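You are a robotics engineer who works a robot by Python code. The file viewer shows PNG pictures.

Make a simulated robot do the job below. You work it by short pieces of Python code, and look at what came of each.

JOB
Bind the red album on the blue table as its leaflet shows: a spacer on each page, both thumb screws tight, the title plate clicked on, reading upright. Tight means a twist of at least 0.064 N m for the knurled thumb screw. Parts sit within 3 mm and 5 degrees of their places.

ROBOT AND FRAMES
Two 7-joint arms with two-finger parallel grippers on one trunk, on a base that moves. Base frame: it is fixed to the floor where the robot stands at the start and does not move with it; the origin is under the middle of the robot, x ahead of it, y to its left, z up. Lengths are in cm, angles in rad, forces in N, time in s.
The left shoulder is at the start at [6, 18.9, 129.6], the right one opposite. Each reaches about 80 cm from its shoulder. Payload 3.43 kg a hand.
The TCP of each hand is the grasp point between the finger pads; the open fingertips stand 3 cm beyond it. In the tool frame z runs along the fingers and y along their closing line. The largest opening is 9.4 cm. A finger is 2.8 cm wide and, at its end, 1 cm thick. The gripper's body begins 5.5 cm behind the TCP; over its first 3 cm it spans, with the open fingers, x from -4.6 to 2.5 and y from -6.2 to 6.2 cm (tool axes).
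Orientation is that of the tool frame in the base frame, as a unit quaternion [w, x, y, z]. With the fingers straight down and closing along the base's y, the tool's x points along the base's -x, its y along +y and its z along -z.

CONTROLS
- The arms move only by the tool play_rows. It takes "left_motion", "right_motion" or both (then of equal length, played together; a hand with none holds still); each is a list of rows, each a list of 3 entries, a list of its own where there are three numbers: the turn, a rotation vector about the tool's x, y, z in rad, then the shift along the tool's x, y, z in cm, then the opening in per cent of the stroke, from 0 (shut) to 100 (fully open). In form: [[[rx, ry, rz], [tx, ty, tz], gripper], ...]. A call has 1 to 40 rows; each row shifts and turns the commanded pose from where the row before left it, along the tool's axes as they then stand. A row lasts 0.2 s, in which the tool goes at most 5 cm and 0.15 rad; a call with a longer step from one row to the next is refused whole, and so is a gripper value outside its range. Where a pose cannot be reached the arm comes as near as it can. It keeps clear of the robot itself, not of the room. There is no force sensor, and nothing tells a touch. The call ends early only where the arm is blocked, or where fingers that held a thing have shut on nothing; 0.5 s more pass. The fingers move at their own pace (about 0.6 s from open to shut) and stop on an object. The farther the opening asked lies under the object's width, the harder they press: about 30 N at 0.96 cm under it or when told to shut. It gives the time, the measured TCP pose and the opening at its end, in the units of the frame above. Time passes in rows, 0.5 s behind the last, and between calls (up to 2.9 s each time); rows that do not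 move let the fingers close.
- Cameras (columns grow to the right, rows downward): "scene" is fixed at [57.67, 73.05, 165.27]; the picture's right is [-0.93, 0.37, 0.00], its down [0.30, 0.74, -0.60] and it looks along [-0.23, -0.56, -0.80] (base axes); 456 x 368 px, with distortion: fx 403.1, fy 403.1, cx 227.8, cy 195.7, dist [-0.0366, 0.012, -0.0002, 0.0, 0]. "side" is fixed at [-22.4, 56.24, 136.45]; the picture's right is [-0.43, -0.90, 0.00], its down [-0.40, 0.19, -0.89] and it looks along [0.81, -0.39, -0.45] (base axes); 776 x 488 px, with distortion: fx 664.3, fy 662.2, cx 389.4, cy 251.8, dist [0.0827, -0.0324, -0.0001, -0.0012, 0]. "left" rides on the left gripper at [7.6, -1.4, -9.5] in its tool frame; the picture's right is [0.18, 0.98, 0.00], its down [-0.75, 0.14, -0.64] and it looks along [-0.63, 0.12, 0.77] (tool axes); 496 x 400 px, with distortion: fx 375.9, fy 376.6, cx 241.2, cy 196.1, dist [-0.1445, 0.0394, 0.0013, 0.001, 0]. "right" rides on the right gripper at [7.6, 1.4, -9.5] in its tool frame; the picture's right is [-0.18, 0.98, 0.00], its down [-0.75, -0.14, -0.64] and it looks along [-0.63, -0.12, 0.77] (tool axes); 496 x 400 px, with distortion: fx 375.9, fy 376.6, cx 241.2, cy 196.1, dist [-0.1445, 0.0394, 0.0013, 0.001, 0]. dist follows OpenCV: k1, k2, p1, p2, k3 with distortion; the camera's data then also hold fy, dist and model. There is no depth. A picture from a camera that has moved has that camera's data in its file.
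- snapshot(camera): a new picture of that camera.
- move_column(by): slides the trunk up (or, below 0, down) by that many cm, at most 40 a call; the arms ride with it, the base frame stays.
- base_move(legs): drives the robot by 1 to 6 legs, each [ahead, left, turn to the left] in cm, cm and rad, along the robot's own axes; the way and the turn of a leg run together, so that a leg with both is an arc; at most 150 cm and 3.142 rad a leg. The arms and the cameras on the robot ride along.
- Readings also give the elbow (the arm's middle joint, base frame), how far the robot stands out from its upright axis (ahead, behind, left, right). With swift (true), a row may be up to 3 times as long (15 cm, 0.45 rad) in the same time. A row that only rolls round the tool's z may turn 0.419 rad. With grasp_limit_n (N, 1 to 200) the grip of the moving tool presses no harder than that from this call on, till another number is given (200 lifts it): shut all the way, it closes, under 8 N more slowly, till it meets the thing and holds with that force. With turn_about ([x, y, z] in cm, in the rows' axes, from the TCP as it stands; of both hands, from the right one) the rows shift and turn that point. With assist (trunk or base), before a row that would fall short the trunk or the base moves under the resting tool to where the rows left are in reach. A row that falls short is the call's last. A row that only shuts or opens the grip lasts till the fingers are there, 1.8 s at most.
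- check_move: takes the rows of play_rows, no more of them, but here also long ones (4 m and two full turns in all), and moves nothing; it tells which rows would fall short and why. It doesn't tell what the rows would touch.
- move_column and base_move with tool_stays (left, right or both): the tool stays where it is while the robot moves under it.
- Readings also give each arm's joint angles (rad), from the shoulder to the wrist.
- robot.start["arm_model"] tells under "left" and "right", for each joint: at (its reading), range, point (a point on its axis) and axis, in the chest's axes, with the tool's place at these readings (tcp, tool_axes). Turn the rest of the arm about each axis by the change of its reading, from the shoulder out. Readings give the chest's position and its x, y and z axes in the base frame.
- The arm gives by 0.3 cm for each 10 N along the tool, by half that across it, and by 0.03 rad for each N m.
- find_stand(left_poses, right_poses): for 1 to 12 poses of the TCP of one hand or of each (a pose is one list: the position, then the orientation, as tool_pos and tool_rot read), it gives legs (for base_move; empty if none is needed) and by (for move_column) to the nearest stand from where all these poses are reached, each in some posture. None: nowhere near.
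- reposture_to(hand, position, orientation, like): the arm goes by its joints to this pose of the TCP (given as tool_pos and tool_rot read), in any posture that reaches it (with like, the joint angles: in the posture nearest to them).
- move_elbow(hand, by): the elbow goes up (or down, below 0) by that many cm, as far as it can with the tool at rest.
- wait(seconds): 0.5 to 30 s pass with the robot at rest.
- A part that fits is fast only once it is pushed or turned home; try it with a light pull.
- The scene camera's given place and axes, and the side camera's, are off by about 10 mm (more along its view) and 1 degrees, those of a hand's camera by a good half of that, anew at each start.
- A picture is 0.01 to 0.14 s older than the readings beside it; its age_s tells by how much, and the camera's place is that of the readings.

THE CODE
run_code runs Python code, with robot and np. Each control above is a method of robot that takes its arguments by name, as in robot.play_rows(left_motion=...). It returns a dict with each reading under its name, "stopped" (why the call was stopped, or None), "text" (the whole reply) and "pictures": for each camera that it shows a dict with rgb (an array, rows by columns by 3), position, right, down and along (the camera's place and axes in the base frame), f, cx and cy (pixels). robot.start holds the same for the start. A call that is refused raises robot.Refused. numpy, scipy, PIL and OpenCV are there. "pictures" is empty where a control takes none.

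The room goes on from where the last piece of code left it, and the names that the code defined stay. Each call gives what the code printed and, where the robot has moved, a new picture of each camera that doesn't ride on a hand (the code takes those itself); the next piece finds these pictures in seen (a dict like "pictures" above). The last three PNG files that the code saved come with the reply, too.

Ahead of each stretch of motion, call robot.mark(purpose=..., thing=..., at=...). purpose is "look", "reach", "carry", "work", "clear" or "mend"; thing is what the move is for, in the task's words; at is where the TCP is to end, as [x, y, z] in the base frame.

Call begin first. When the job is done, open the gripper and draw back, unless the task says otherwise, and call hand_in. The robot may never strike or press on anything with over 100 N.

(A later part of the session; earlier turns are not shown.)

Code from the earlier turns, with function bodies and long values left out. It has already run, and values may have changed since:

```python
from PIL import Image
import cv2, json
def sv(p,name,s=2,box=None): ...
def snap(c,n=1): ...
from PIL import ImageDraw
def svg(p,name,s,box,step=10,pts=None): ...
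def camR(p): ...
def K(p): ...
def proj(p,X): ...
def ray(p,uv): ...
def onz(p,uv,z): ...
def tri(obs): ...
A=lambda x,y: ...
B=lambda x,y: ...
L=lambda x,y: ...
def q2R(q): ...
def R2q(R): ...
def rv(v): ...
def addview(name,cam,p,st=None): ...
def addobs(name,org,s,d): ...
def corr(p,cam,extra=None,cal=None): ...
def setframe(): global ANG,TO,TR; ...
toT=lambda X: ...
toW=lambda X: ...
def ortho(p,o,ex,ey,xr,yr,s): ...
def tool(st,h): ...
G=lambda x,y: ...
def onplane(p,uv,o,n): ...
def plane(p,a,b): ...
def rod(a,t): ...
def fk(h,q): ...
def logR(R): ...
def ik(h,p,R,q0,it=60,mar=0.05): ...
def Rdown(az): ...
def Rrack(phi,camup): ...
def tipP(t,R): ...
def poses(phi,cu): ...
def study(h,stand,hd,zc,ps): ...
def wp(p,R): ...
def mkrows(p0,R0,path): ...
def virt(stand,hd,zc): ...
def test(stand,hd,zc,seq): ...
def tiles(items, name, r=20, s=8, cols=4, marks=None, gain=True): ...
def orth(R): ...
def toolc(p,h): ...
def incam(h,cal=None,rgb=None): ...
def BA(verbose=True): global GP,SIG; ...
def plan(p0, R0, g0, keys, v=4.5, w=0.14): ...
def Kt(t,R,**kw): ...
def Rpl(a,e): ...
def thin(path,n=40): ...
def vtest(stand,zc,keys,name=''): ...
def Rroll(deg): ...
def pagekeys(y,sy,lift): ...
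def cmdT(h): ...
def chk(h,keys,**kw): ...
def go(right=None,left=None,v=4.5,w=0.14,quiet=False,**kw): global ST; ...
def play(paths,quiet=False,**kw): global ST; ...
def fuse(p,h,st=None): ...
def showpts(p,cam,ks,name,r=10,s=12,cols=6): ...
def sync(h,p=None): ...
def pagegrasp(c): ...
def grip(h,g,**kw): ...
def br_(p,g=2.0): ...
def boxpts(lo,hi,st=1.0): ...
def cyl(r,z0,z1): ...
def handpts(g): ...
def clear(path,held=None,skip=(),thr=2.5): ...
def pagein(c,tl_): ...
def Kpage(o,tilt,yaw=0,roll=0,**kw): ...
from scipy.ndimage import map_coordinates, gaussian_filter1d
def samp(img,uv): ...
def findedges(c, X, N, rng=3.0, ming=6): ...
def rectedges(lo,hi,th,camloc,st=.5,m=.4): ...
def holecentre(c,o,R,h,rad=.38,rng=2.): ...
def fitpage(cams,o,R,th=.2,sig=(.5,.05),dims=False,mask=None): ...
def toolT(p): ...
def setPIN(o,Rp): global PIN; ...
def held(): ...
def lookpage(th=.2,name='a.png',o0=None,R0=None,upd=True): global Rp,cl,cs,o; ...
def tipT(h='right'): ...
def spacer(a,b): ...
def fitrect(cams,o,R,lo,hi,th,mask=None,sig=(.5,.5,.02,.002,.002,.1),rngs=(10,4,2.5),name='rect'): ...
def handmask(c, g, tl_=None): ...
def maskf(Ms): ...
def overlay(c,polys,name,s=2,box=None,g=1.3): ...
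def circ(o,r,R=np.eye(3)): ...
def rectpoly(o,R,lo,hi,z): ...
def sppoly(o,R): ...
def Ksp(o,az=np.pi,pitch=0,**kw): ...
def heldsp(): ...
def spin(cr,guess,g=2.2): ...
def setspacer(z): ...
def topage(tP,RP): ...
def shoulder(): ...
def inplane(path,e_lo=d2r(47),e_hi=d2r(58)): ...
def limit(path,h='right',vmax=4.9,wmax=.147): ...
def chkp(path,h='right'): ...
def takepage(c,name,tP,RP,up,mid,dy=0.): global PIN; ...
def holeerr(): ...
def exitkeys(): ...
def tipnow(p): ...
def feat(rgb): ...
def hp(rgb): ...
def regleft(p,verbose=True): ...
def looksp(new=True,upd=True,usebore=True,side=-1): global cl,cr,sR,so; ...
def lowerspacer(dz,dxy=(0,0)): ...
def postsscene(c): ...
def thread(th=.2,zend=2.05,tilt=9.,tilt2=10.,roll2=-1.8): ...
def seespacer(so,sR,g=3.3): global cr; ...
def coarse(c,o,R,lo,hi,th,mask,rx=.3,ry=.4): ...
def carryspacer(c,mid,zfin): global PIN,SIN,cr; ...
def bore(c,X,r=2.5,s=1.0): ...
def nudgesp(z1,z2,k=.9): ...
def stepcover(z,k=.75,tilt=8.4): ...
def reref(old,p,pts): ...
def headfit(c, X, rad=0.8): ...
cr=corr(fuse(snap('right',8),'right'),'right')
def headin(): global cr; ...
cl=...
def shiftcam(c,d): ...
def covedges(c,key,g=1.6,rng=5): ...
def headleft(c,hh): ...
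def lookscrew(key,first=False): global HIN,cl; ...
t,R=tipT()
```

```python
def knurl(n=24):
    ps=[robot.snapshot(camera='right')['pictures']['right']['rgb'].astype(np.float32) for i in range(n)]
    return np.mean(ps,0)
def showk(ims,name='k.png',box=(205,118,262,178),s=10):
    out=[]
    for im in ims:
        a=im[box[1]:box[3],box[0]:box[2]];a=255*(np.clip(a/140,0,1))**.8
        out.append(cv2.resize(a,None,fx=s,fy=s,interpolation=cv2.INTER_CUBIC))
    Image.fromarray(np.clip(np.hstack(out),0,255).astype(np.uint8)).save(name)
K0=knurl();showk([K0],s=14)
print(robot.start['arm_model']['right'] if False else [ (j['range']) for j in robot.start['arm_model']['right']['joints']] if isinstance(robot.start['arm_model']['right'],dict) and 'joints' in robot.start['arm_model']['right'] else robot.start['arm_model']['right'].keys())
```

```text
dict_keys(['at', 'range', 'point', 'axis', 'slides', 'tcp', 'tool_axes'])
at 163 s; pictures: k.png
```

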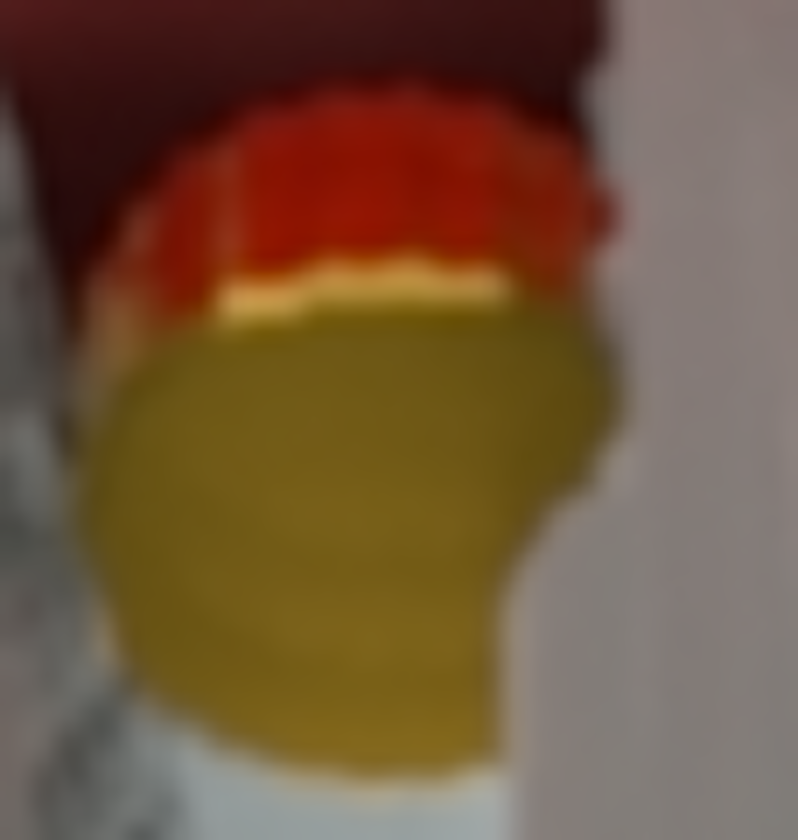

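```python
print(robot.start['arm_model']['right']['range'])
t,R=tipT();cr1=cr;cl1=cl
robot.mark(purpose="work",thing="thumb screw",at=[float(v) for v in toW(t+[0,0,3-.17])])
go(right=[Kt(t+[0,-.02,-.17],R,n=1)])
e=lookscrew('N');K1=knurl();showk([K0,K1])
```

```text
[[-2.25147, 2.25147], [-0.31416, 2.70526], [-0.45379, 1.65806], [0.03491, 2.56563], [-2.86234, 2.86234], [-2.00713, 0.95993], [-3.00197, 3.00197]]
right t 163.8 tip [-4.52  0.15  3.08] err [-0.07  0.2   0.14] [ 0.001 -0.002  0.001] grip 1.5 q [-0.82  1.1   0.29  1.4   0.    0.35 -0.76]
head in tool [ 0.015 -0.046  2.42 ] 0.791669359494125
reg 6 shift [0.13 0.03] rms 0.14
right says [-0.104 -0.057] left says [-0.015 -0.216  0.   ]
head from post [-0.015  0.034  3.766] tilt [0.001 0.    0.   ]
at 164 s; pictures: scene, side, r.png, l.png, k.png
```

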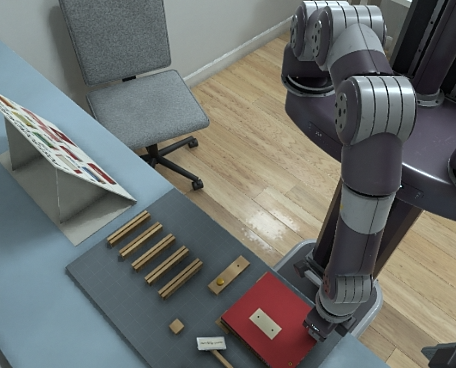

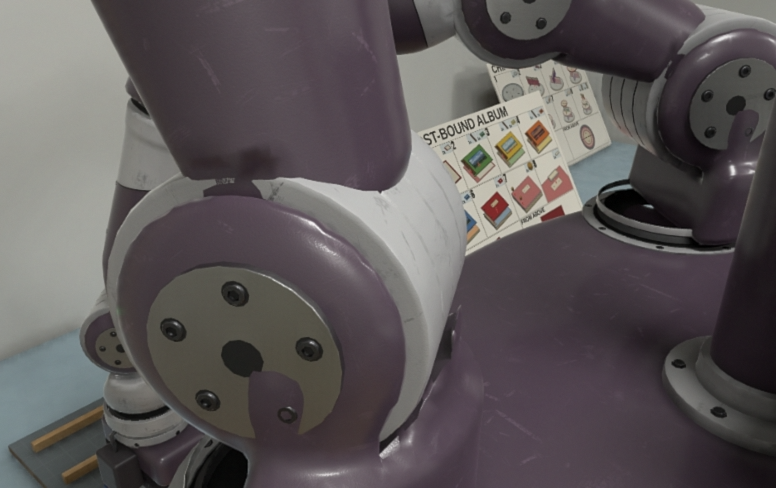

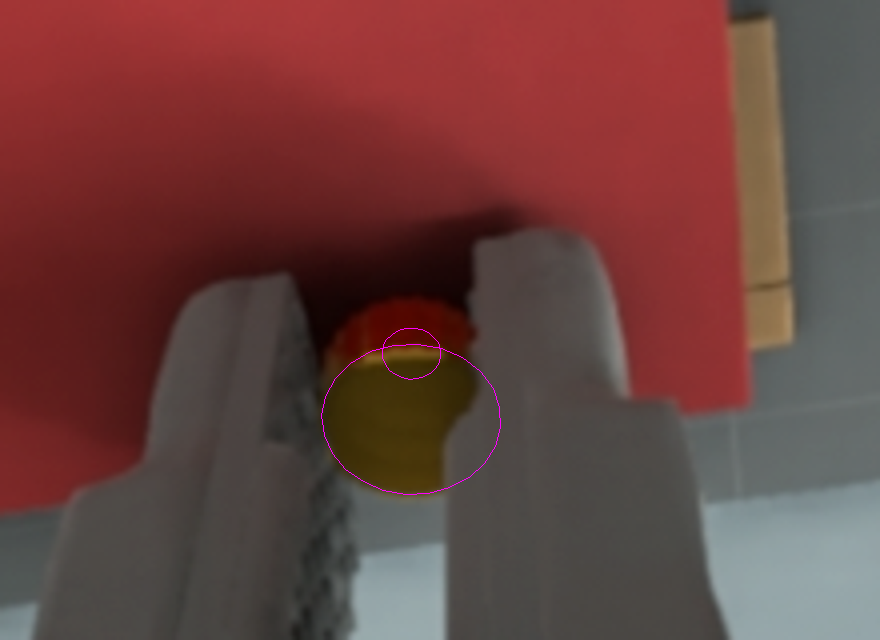

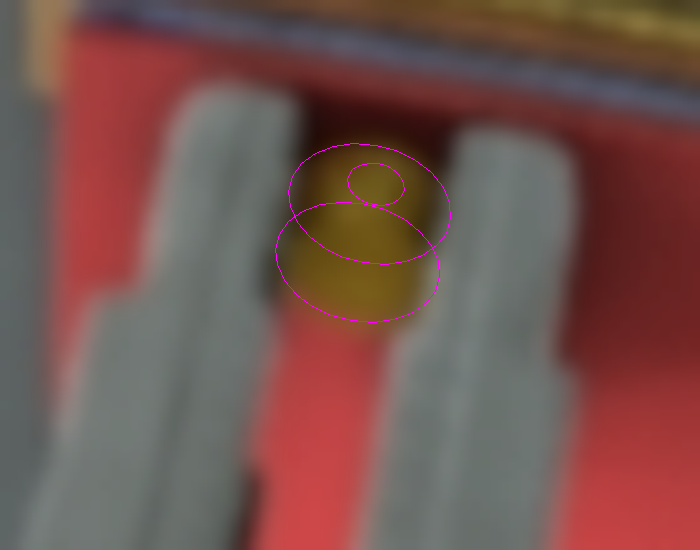

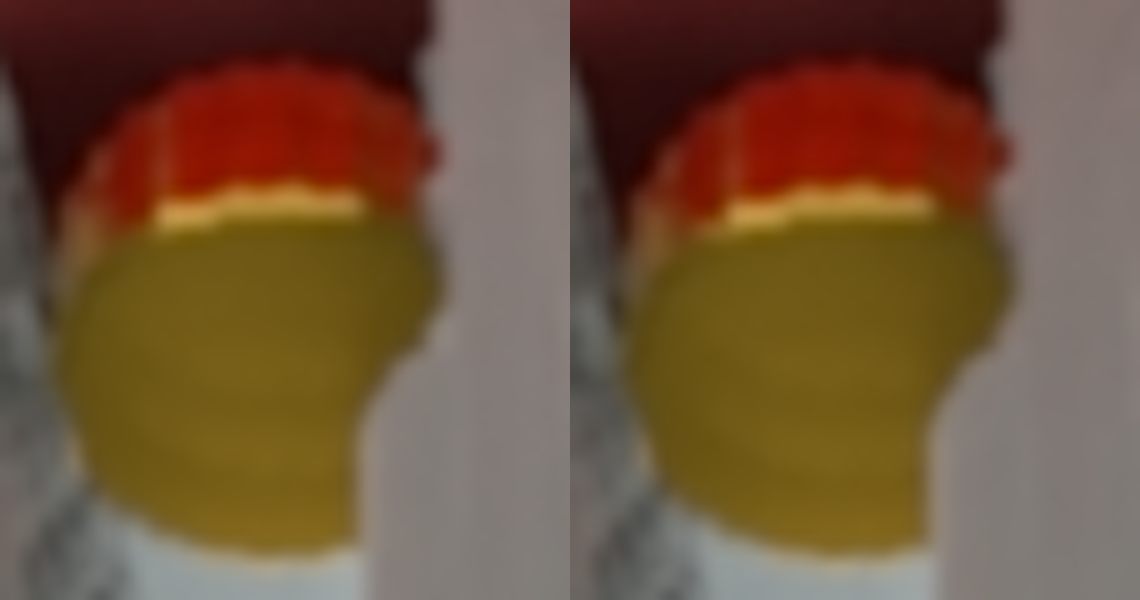

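```python
def rollpath(p,R,ang,g,w=.41,dz=0,g1=None):
    n=int(np.ceil(abs(ang)/w))+1;st=np.ones(n);st[0]=st[-1]=.5;s=np.cumsum(st)/st.sum()
    return [(np.array(p)+[0,0,dz*x],R@rv([0,0,ang*x]),g) for x in s]
p,R,g=cmdT('right')
robot.mark(purpose="work",thing="thumb screw",at=[float(v) for v in toW(p)])
path=rollpath(p,R,3.6,0)
print(robot.check_move(right_motion=mkrows(p,R,path))['text'])
play({'right':path})
K2=knurl();showk([K1,K2])
cr=corr(fuse(snap('right',8),'right'),'right');sv(cr['rgb'],'r.png',2);c_=snap('left',8);sv(c_['rgb'],'l.png',2);print(tipnow(cr))
```

```text
every row is in reach
right t 166.2 tip [-4.62 -0.    3.06] err [-0.16  0.06  0.12] [-0.001  0.002  0.001] grip 1.5 q [-0.82  1.08  0.34  1.36  0.    0.36  2.84]
[-4.506 -0.002  3.071]
at 166 s; pictures: scene, side, k.png, r.png, l.png
```

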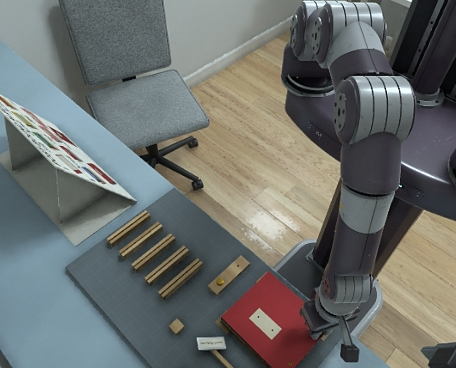

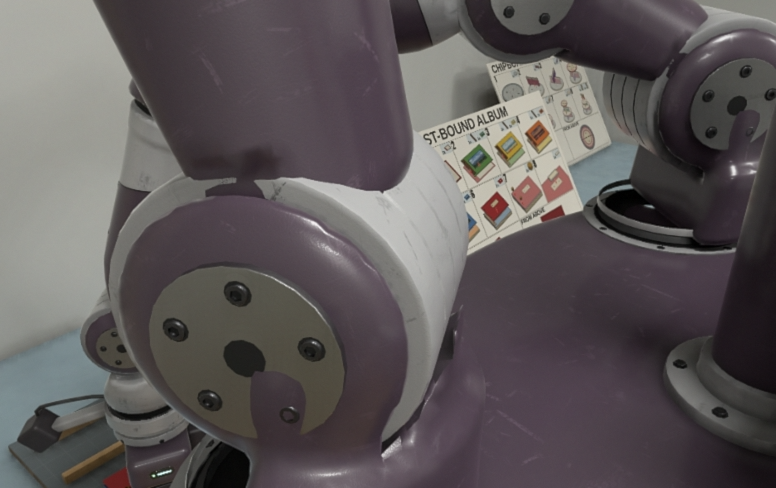

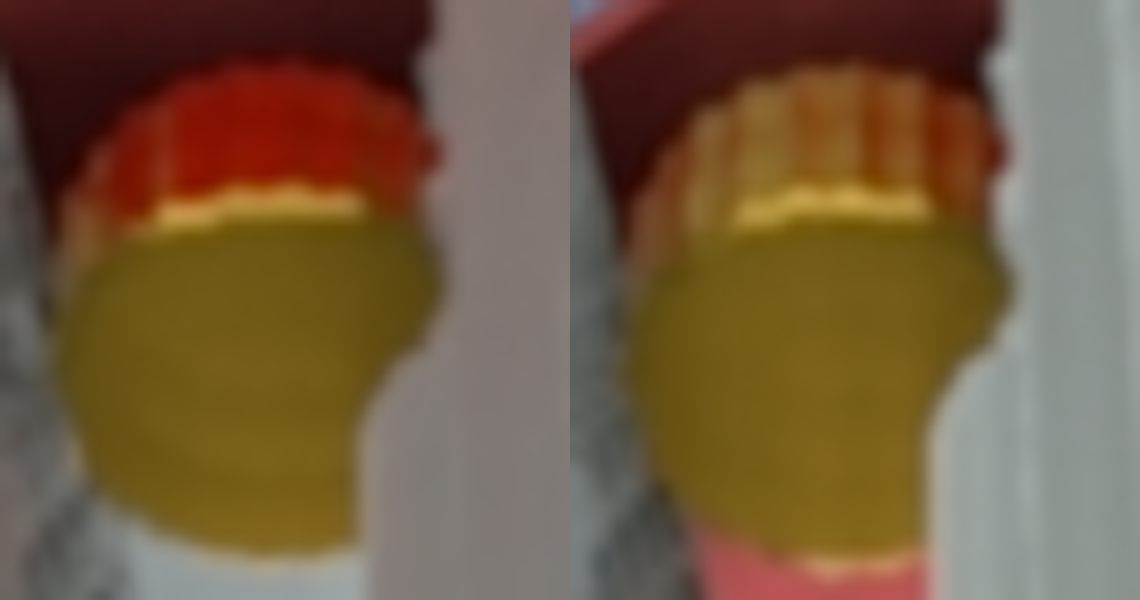

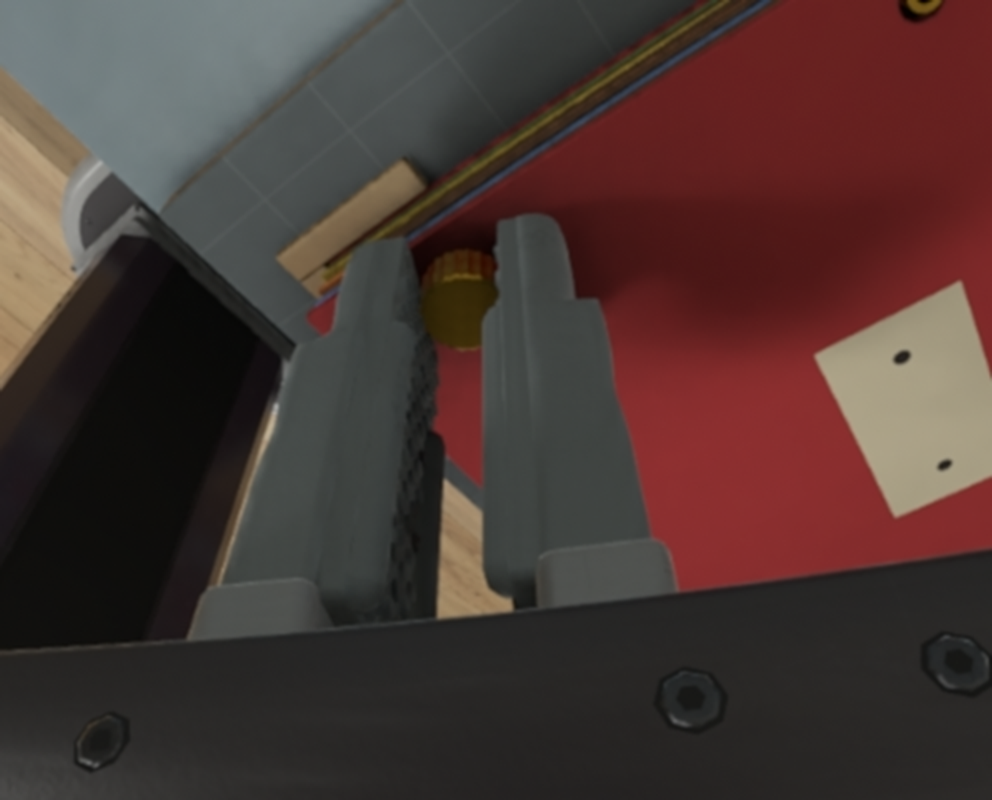

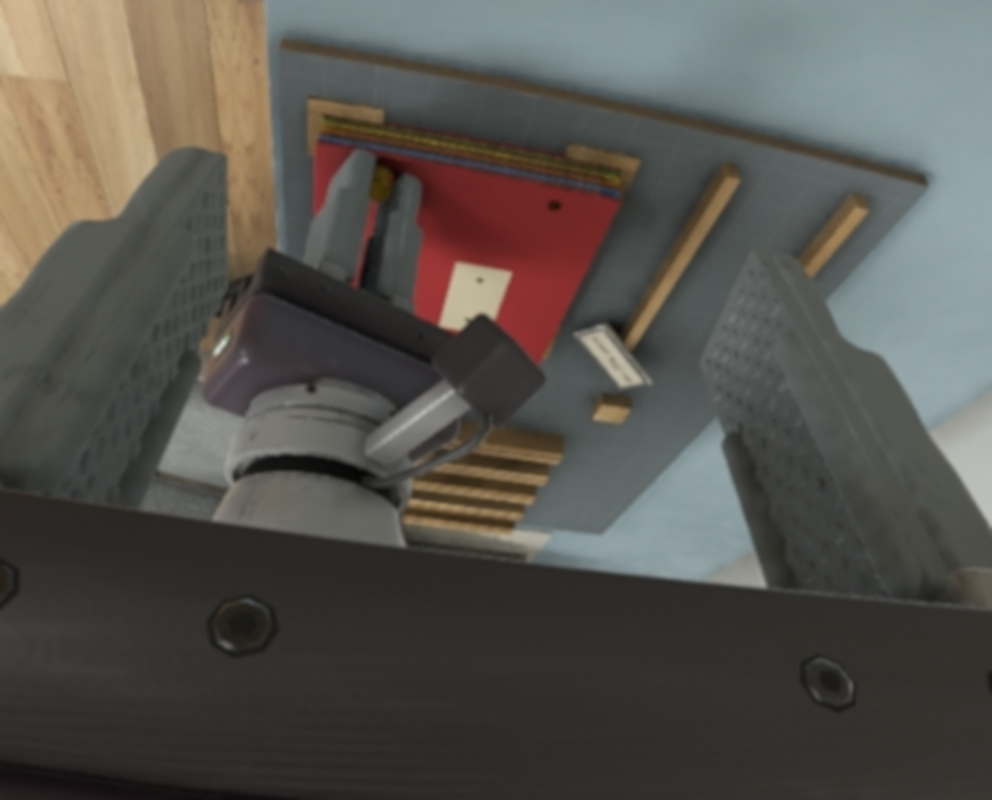

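```python
crA=cr;KA=K2;clA=c_
p,R,g=cmdT('right')
robot.mark(purpose="reach",thing="thumb screw",at=[float(v) for v in toW(p+[0,0,.14])])
p1=p+[0,0,.14]
path=[(p,R,2.5),(p1,R,2.5)]+rollpath(p1,R,-5.7,2.5)
play({'right':path})
K3=knurl();showk([K2,K3])
cr=corr(fuse(snap('right',8),'right'),'right');sv(cr['rgb'],'r.png',2);c_=snap('left',8);sv(c_['rgb'],'l.png',2);print(tipnow(cr));print(headin())
```

```text
right t 170.6 tip [-4.47  0.12  2.96] err [-0.    0.17 -0.12] [-0.     0.002  0.003] grip 2.49 q [-0.82  1.06  0.39  1.33  0.01  0.36 -2.87]
[-4.4    0.082  2.949]
head in tool [-0.239 -0.036  2.42 ] 0.7283587488314883
[-0.239 -0.036  2.42 ]
at 171 s; pictures: scene, side, k.png, r.png, l.png
```

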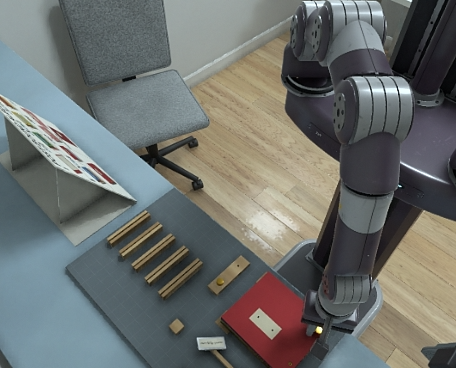

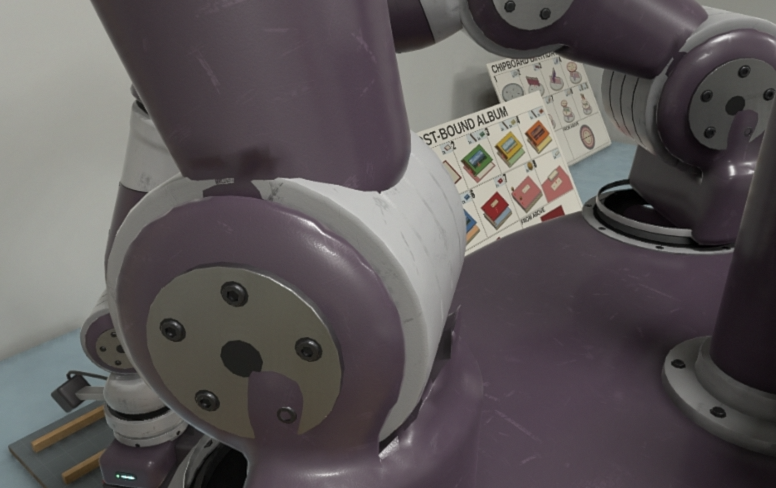

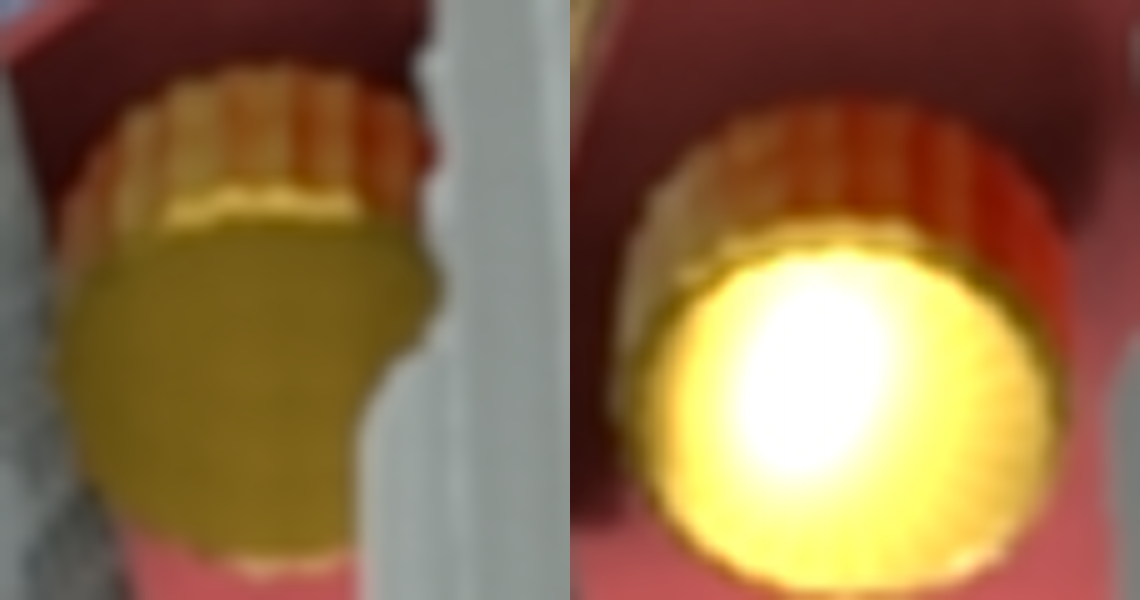

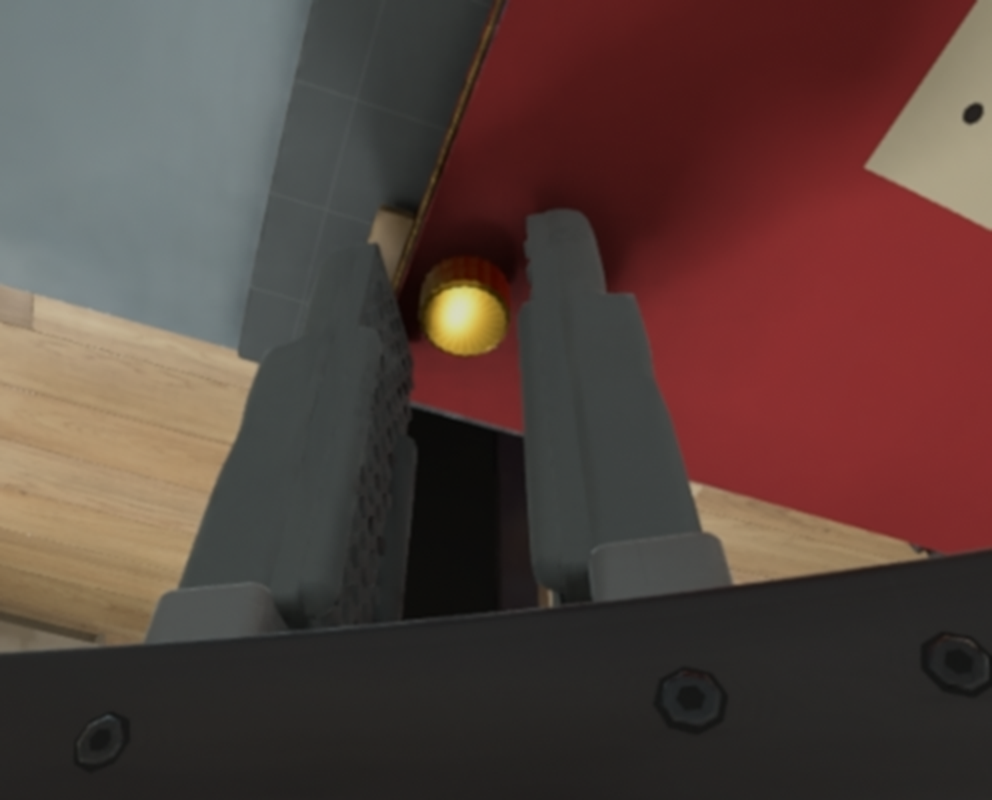

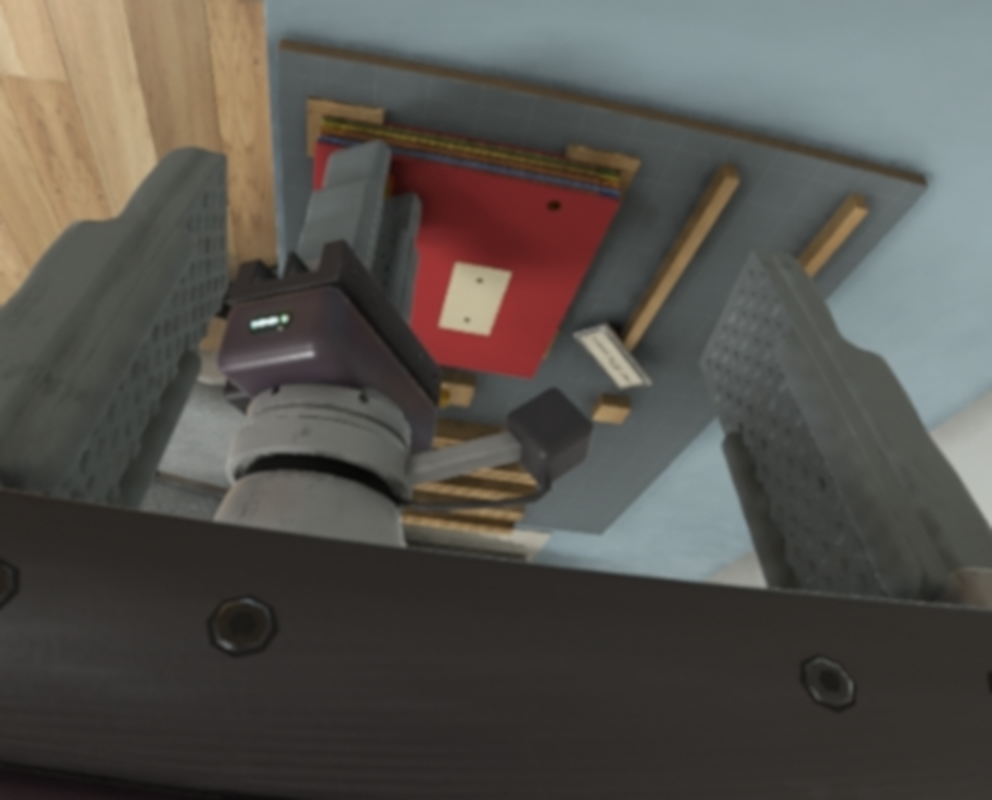

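```python
p,R,g=cmdT('right')
p1=p+[-.05,-.04,.03]
robot.mark(purpose="reach",thing="thumb screw",at=[float(v) for v in toW(p1)])
play({'right':[(p1,R,2.0),(p1,R,0)]})
K4=knurl();showk([K2,K4])
cr=corr(fuse(snap('right',8),'right'),'right');sv(cr['rgb'],'r.png',2);print(tipnow(cr));print(headin());crB=cr
```

```text
right t 171.8 tip [-4.57 -0.03  3.16] err [-0.07  0.07  0.05] [ 0.    -0.002  0.001] grip 1.51 q [-0.82  1.06  0.39  1.33 -0.    0.36 -2.86]
[-4.54  -0.003  3.115]
head in tool [-0.052 -0.087  2.42 ] 0.7603467100156012
[-0.052 -0.087  2.42 ]
at 172 s; pictures: scene, side, k.png, r.png
```

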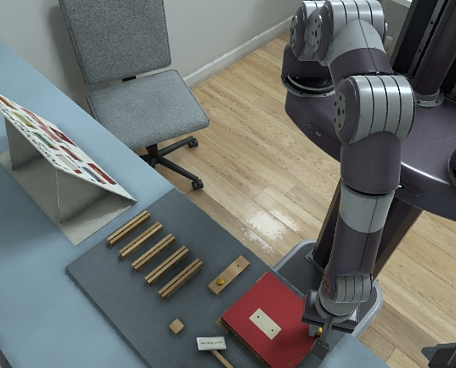

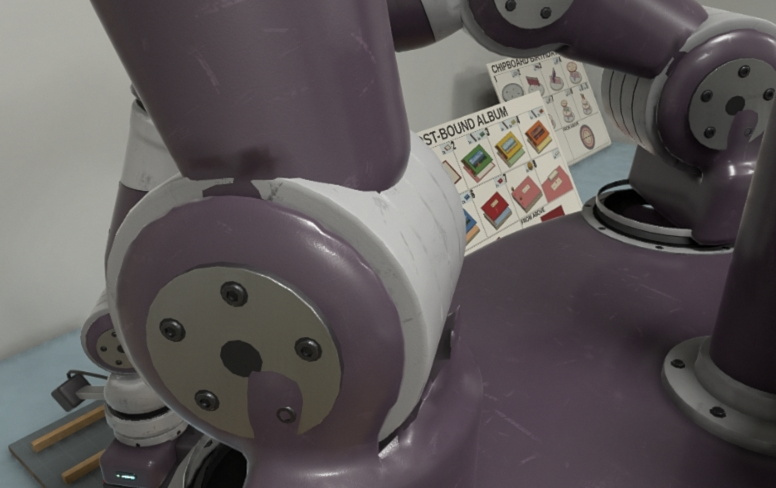

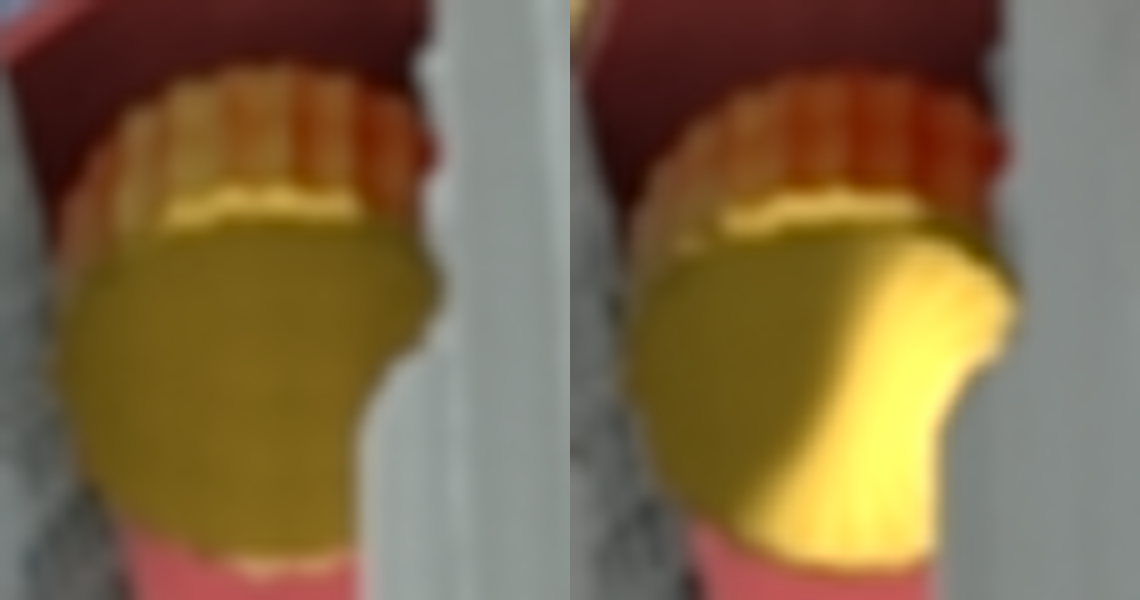

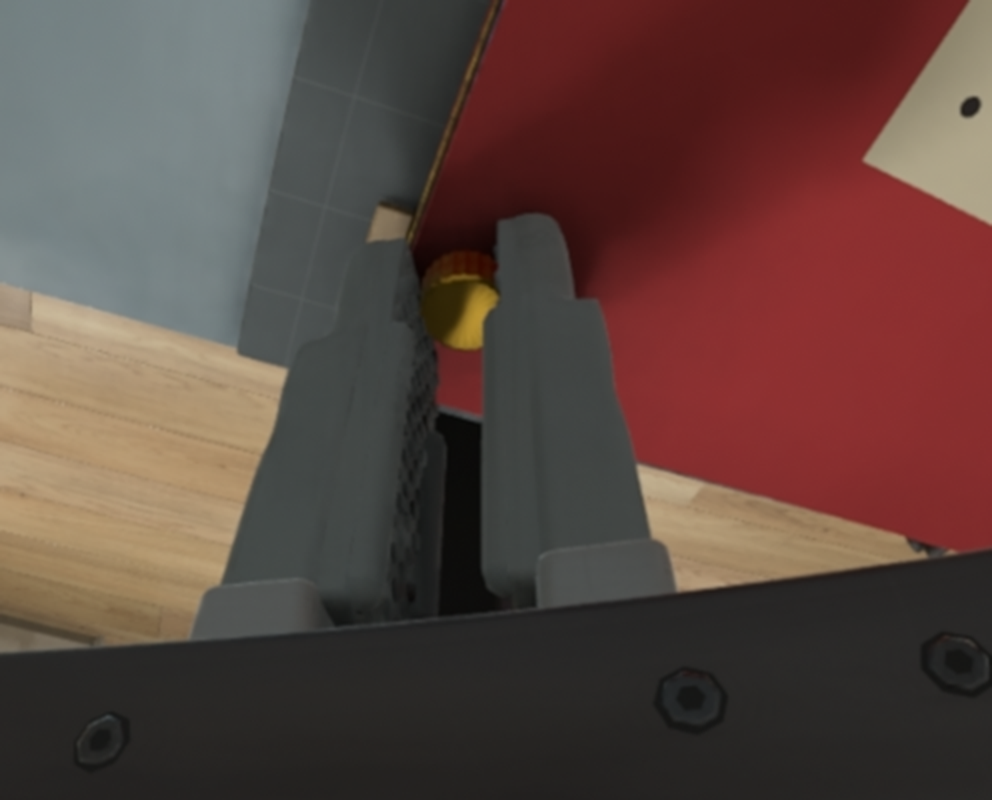

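```python
p,R,g=cmdT('right')
p1=p+[0,0,-.2]
robot.mark(purpose="work",thing="thumb screw",at=[float(v) for v in toW(p1)])
play({'right':[(p1,R,0)]+rollpath(p1,R,5.7,0)})
K5=knurl();showk([K2,K4,K5],s=7)
cr=corr(fuse(snap('right',16),'right'),'right');sv(cr['rgb'],'r.png',2);print(tipnow(cr));crC=cr;c_=snap('left',8);sv(c_['rgb'],'l.png',2)
```

```text
right t 175.3 tip [-4.53 -0.02  3.04] err [-0.02  0.07  0.13] [ 0.001 -0.002 -0.   ] grip 1.5 q [-0.82  1.03  0.45  1.29 -0.01  0.37  2.84]
[-4.499  0.028  3.029]
at 175 s; pictures: scene, side, k.png, r.png, l.png
```

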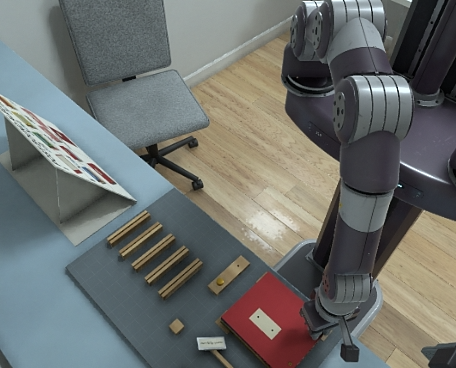

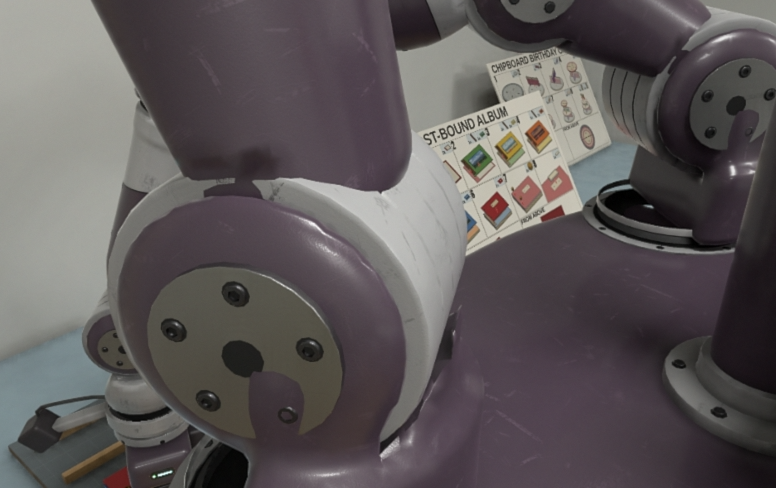

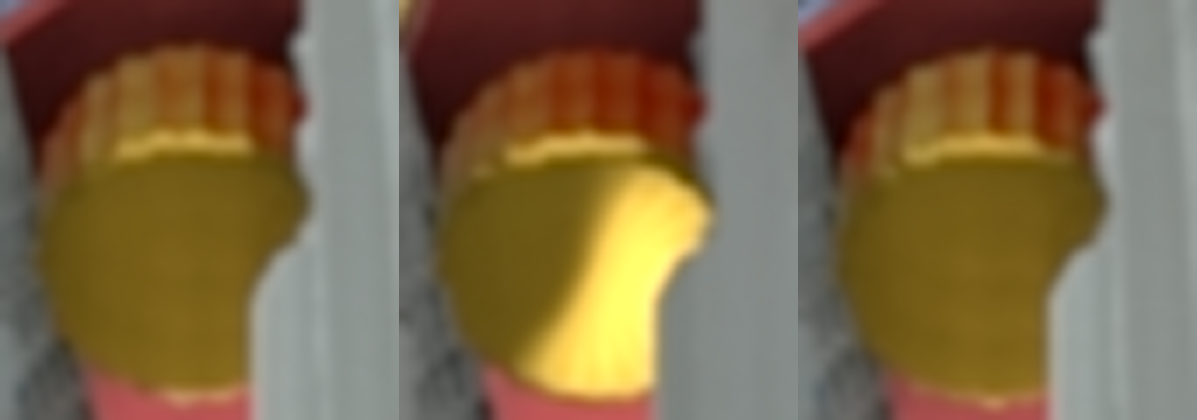

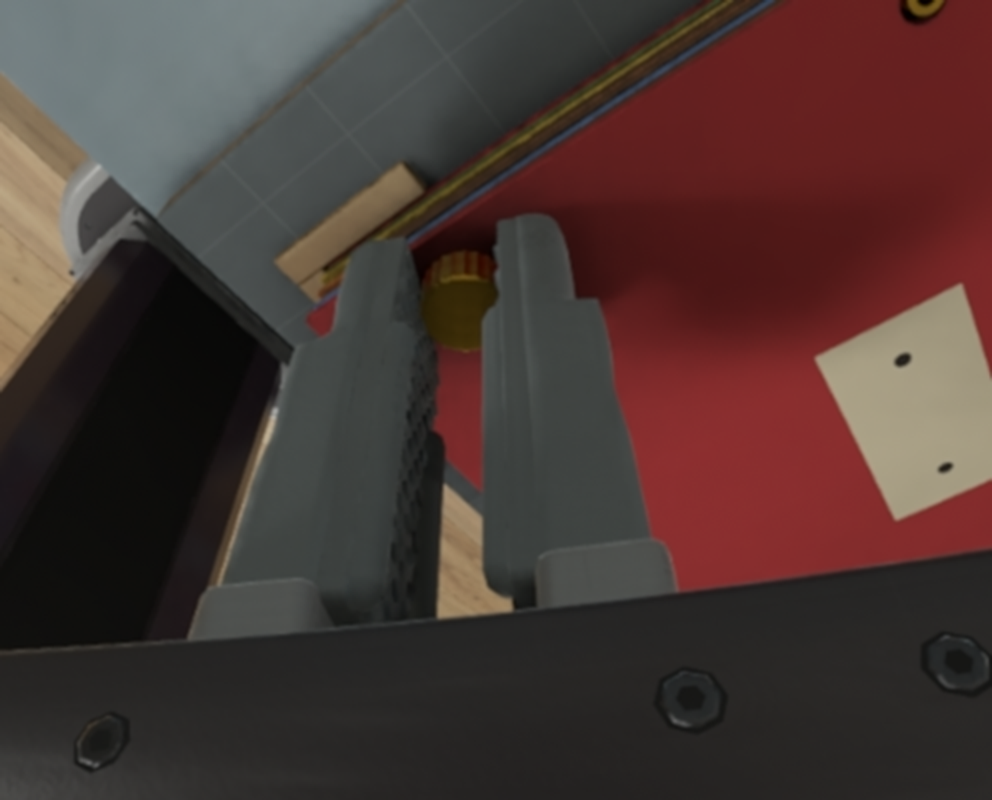

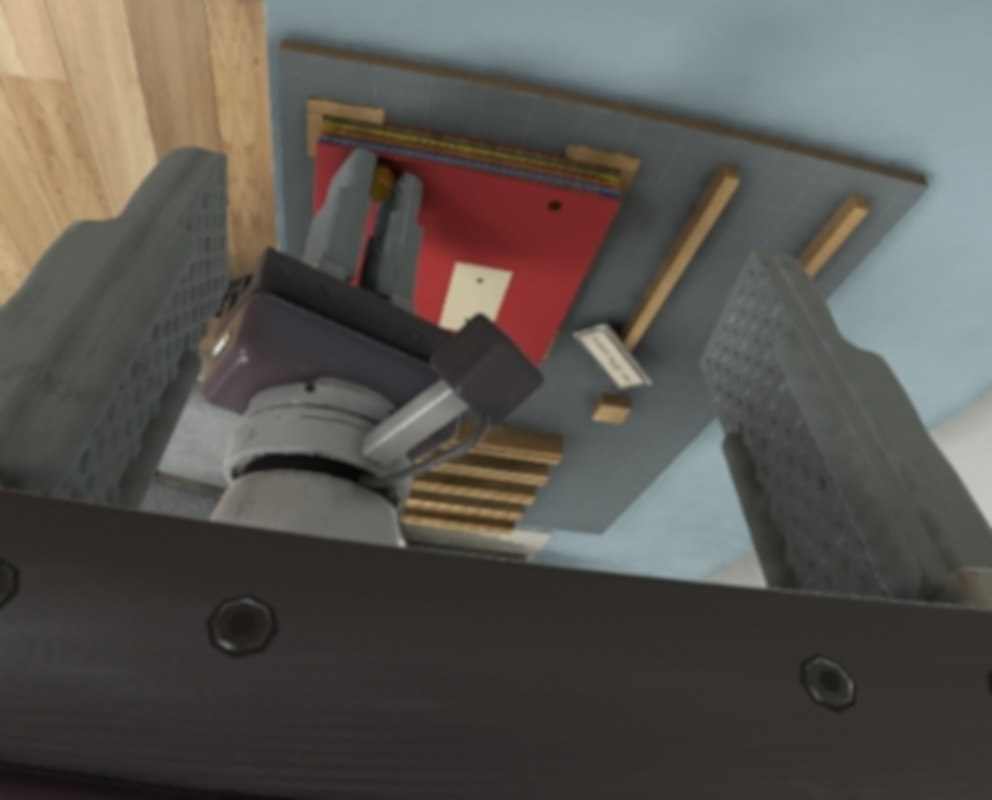

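```python
def shift2(a,b,box,ch=1):
    x0,y0,x1,y1=box;A=np.float32(a)[...,ch];B=np.float32(b)[...,ch];W=np.float32([[1,0,x0],[0,1,y0]])
    cc,W=cv2.findTransformECC(np.ascontiguousarray(A[y0:y1,x0:x1]),B,W,cv2.MOTION_TRANSLATION,(3,100,1e-6),None,1);return (W[:,2]-[x0,y0]).round(2),round(cc,3)
BX={'padcorner':(400,168,422,190),'hole':(442,170,460,188),'jig':(192,72,216,100),'grid':(165,55,185,75),'headlow':(214,160,238,180),'farpost':(446,0,476,14)}
for k,b in BX.items(): print(k,shift2(K2,K5,b,2 if k=='headlow' else 1))
def knurlprof(K):
    # brightness along the side of the head against the angle round the tool axis
    p,R=toolT(cr);an=np.radians(np.arange(-60,61,1.));out=[]
    for z in np.linspace(2.72,3.1,6):
        X=p+np.c_[.79*np.cos(an),.79*np.sin(an)-.04,z+0*an]@R.T;u=proj(cr,toW(X));out.append(map_coordinates(K[...,1],[u[:,1],u[:,0]],order=3))
    return np.degrees(an),np.mean(out,0)
import matplotlib;matplotlib.use('Agg')
```

```text
padcorner (array([0.38, 1.37]), 0.999)
hole (array([0.42, 1.3 ]), 0.999)
jig (array([-0.85,  1.67]), 0.995)
grid (array([-0.86,  1.67]), 0.976)
headlow (array([0.85, 0.67]), 0.986)
farpost (array([0.37, 1.21]), 0.998)
Traceback (most recent call last):
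  File "code96", line 12, in <module>
    import matplotlib;matplotlib.use('Agg')
    ^^^^^^^^^^^^^^^^^
ModuleNotFoundError: No module named 'matplotlib'
at 175 s; pictures: none, as the robot has not moved
```

```python
def plotk(Ks,name='p.png'):
    im=Image.new('RGB',(1220,150*len(Ks)),'white');d=ImageDraw.Draw(im)
    for a in range(-60,61,15): d.line([(610+a*10,0),(610+a*10,im.height)],fill=(200,200,200))
    for i,K in enumerate(Ks):
        an,v=knurlprof(K);v=(v-v.min())/(np.ptp(v));d.line([(610+a*10,150*i+140-130*x) for a,x in zip(an,v)],fill='black')
    im.save(name)
def unroll(Ks,name='u.png'):
    p,R=toolT(cr);an=np.radians(np.arange(-70,70,.125));zs=np.linspace(3.4,2.2,150);A,Z=np.meshgrid(an,zs)
    X=p+np.c_[.79*np.cos(A.ravel()),.79*np.sin(A.ravel())-.04,Z.ravel()]@R.T;u=proj(cr,toW(X)).reshape(*A.shape,2).astype(np.float32)
    out=[cv2.remap(np.float32(K),u[...,0],u[...,1],cv2.INTER_CUBIC) for K in Ks]
    Image.fromarray(np.clip(255*np.clip(np.vstack(out)/140,0,1)**.8,0,255).astype(np.uint8)).save(name)
plotk([K1,K2,K3,K4,K5]);unroll([K1,K2,K4,K5])
```

```text
at 175 s; pictures: p.png, u.png
```

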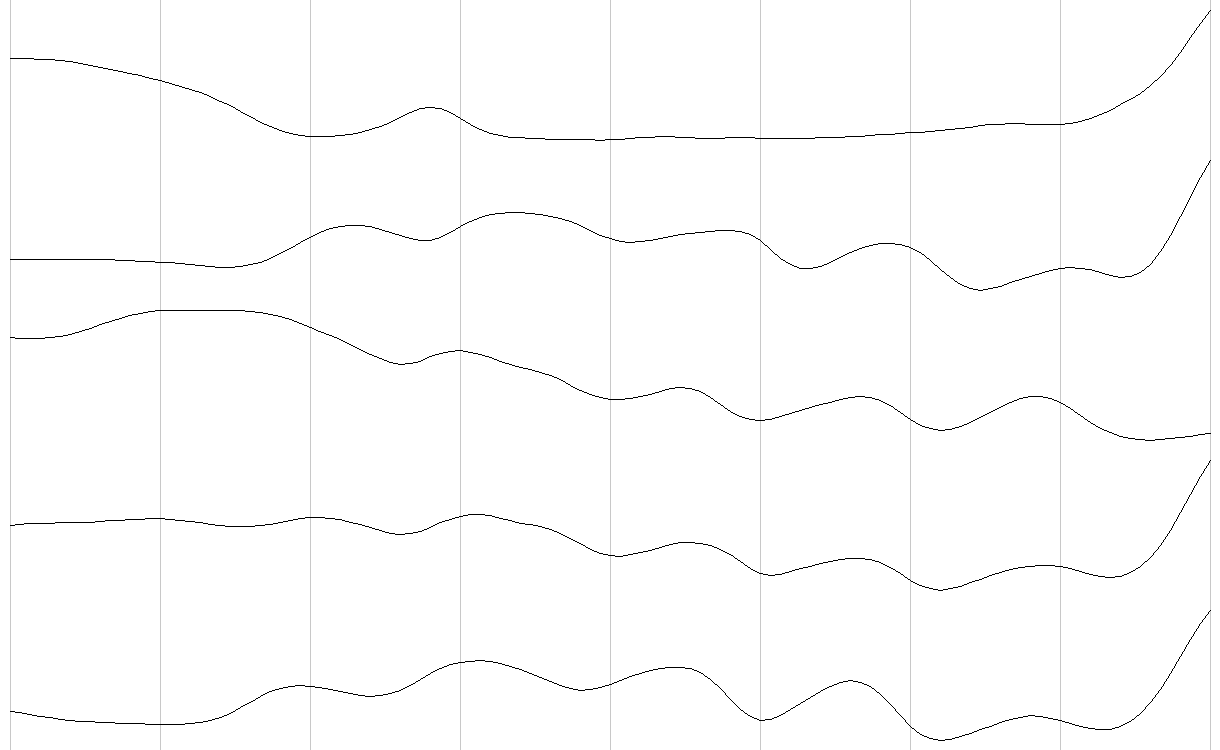

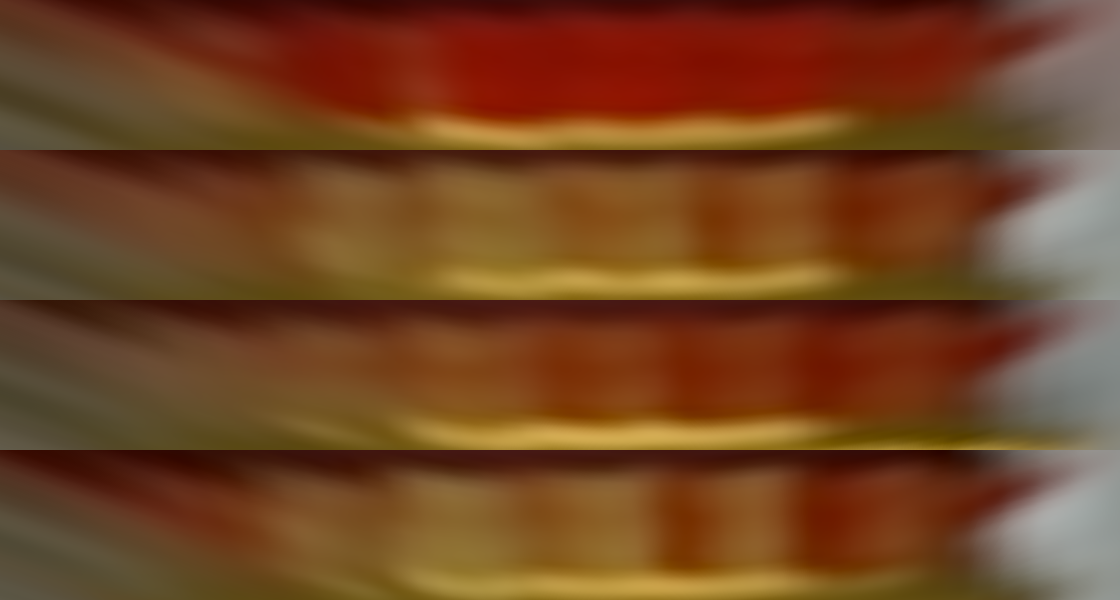

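```python
def stroke(ang=5.5,lift=.15,push=.17,dxy=(0,0)):
    p,R,g=cmdT('right');p1=p+[dxy[0],dxy[1],lift]
    robot.mark(purpose="reach",thing="thumb screw",at=[float(v) for v in toW(p1)])
    back=rollpath(p1,R,-ang,2.5);R1=back[-1][1]
    if not play({'right':[(p1,R,2.5),(p1,R,2.5)]+back+[(p1,R1,0)]}): return
    Ka=knurl();p2=p1+[0,0,-push]
    robot.mark(purpose="work",thing="thumb screw",at=[float(v) for v in toW(p2)])
    play({'right':[(p2,R1,0)]+rollpath(p2,R1,ang,0)})
    return Ka,knurl()
K6,K7=stroke()
cr=corr(fuse(snap('right',16),'right'),'right');sv(cr['rgb'],'r.png',2);print(tipnow(cr))
for k,b in BX.items(): print(k,shift2(K5,K7,b,2 if k=='headlow' else 1))
unroll([K5,K6,K7]);showk([K5,K6,K7],s=7)
```

```text
right t 180.2 tip [-4.55  0.13  3.08] err [-0.05  0.22  0.02] [ 0.002 -0.    -0.002] grip 1.47 q [-0.82  1.02  0.48  1.27 -0.    0.37 -2.66]
right t 183.8 tip [-4.71 -0.05  2.79] err [-0.19  0.06 -0.1 ] [-0.003  0.001 -0.   ] grip 1.47 q [-0.82  1.01  0.5   1.24 -0.    0.39  2.84]
[-4.564 -0.086  2.846]
padcorner (array([ 1.36, -2.09]), 1.0)
hole (array([ 1.66, -2.11]), 0.998)
jig (array([ 1.02, -2.52]), 0.994)
grid (array([ 0.84, -2.36]), 0.969)
headlow (array([-0.52, -2.12]), 0.973)
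Traceback (most recent call last):
  File "code98", line 12, in <module>
    for k,b in BX.items(): print(k,shift2(K5,K7,b,2 if k=='headlow' else 1))
                                   ~~~~~~^^^^^^^^^^^^^^^^^^^^^^^^^^^^^^^^^^
  File "code96", line 3, in shift2
    cc,W=cv2.findTransformECC(np.ascontiguousarray(A[y0:y1,x0:x1]),B,W,cv2.MOTION_TRANSLATION,(3,100,1e-6),None,1);return (W[:,2]-[x0,y0]).round(2),round(cc,3)
         ~~~~~~~~~~~~~~~~~~~~^^^^^^^^^^^^^^^^^^^^^^^^^^^^^^^^^^^^^^^^^^^^^^^^^^^^^^^^^^^^^^^^^^^^^^^^^^^^^^^^^^^^^
cv2.error: OpenCV(4.12.0) /io/opencv/modules/video/src/ecc.cpp:589: error: (-7:Iterations do not converge) The algorithm stopped before its convergence. The correlation is going to be minimized. Images may be uncorrelated or non-overlapped in function 'findTransformECC'
at 184 s; pictures: scene, side, r.png
```

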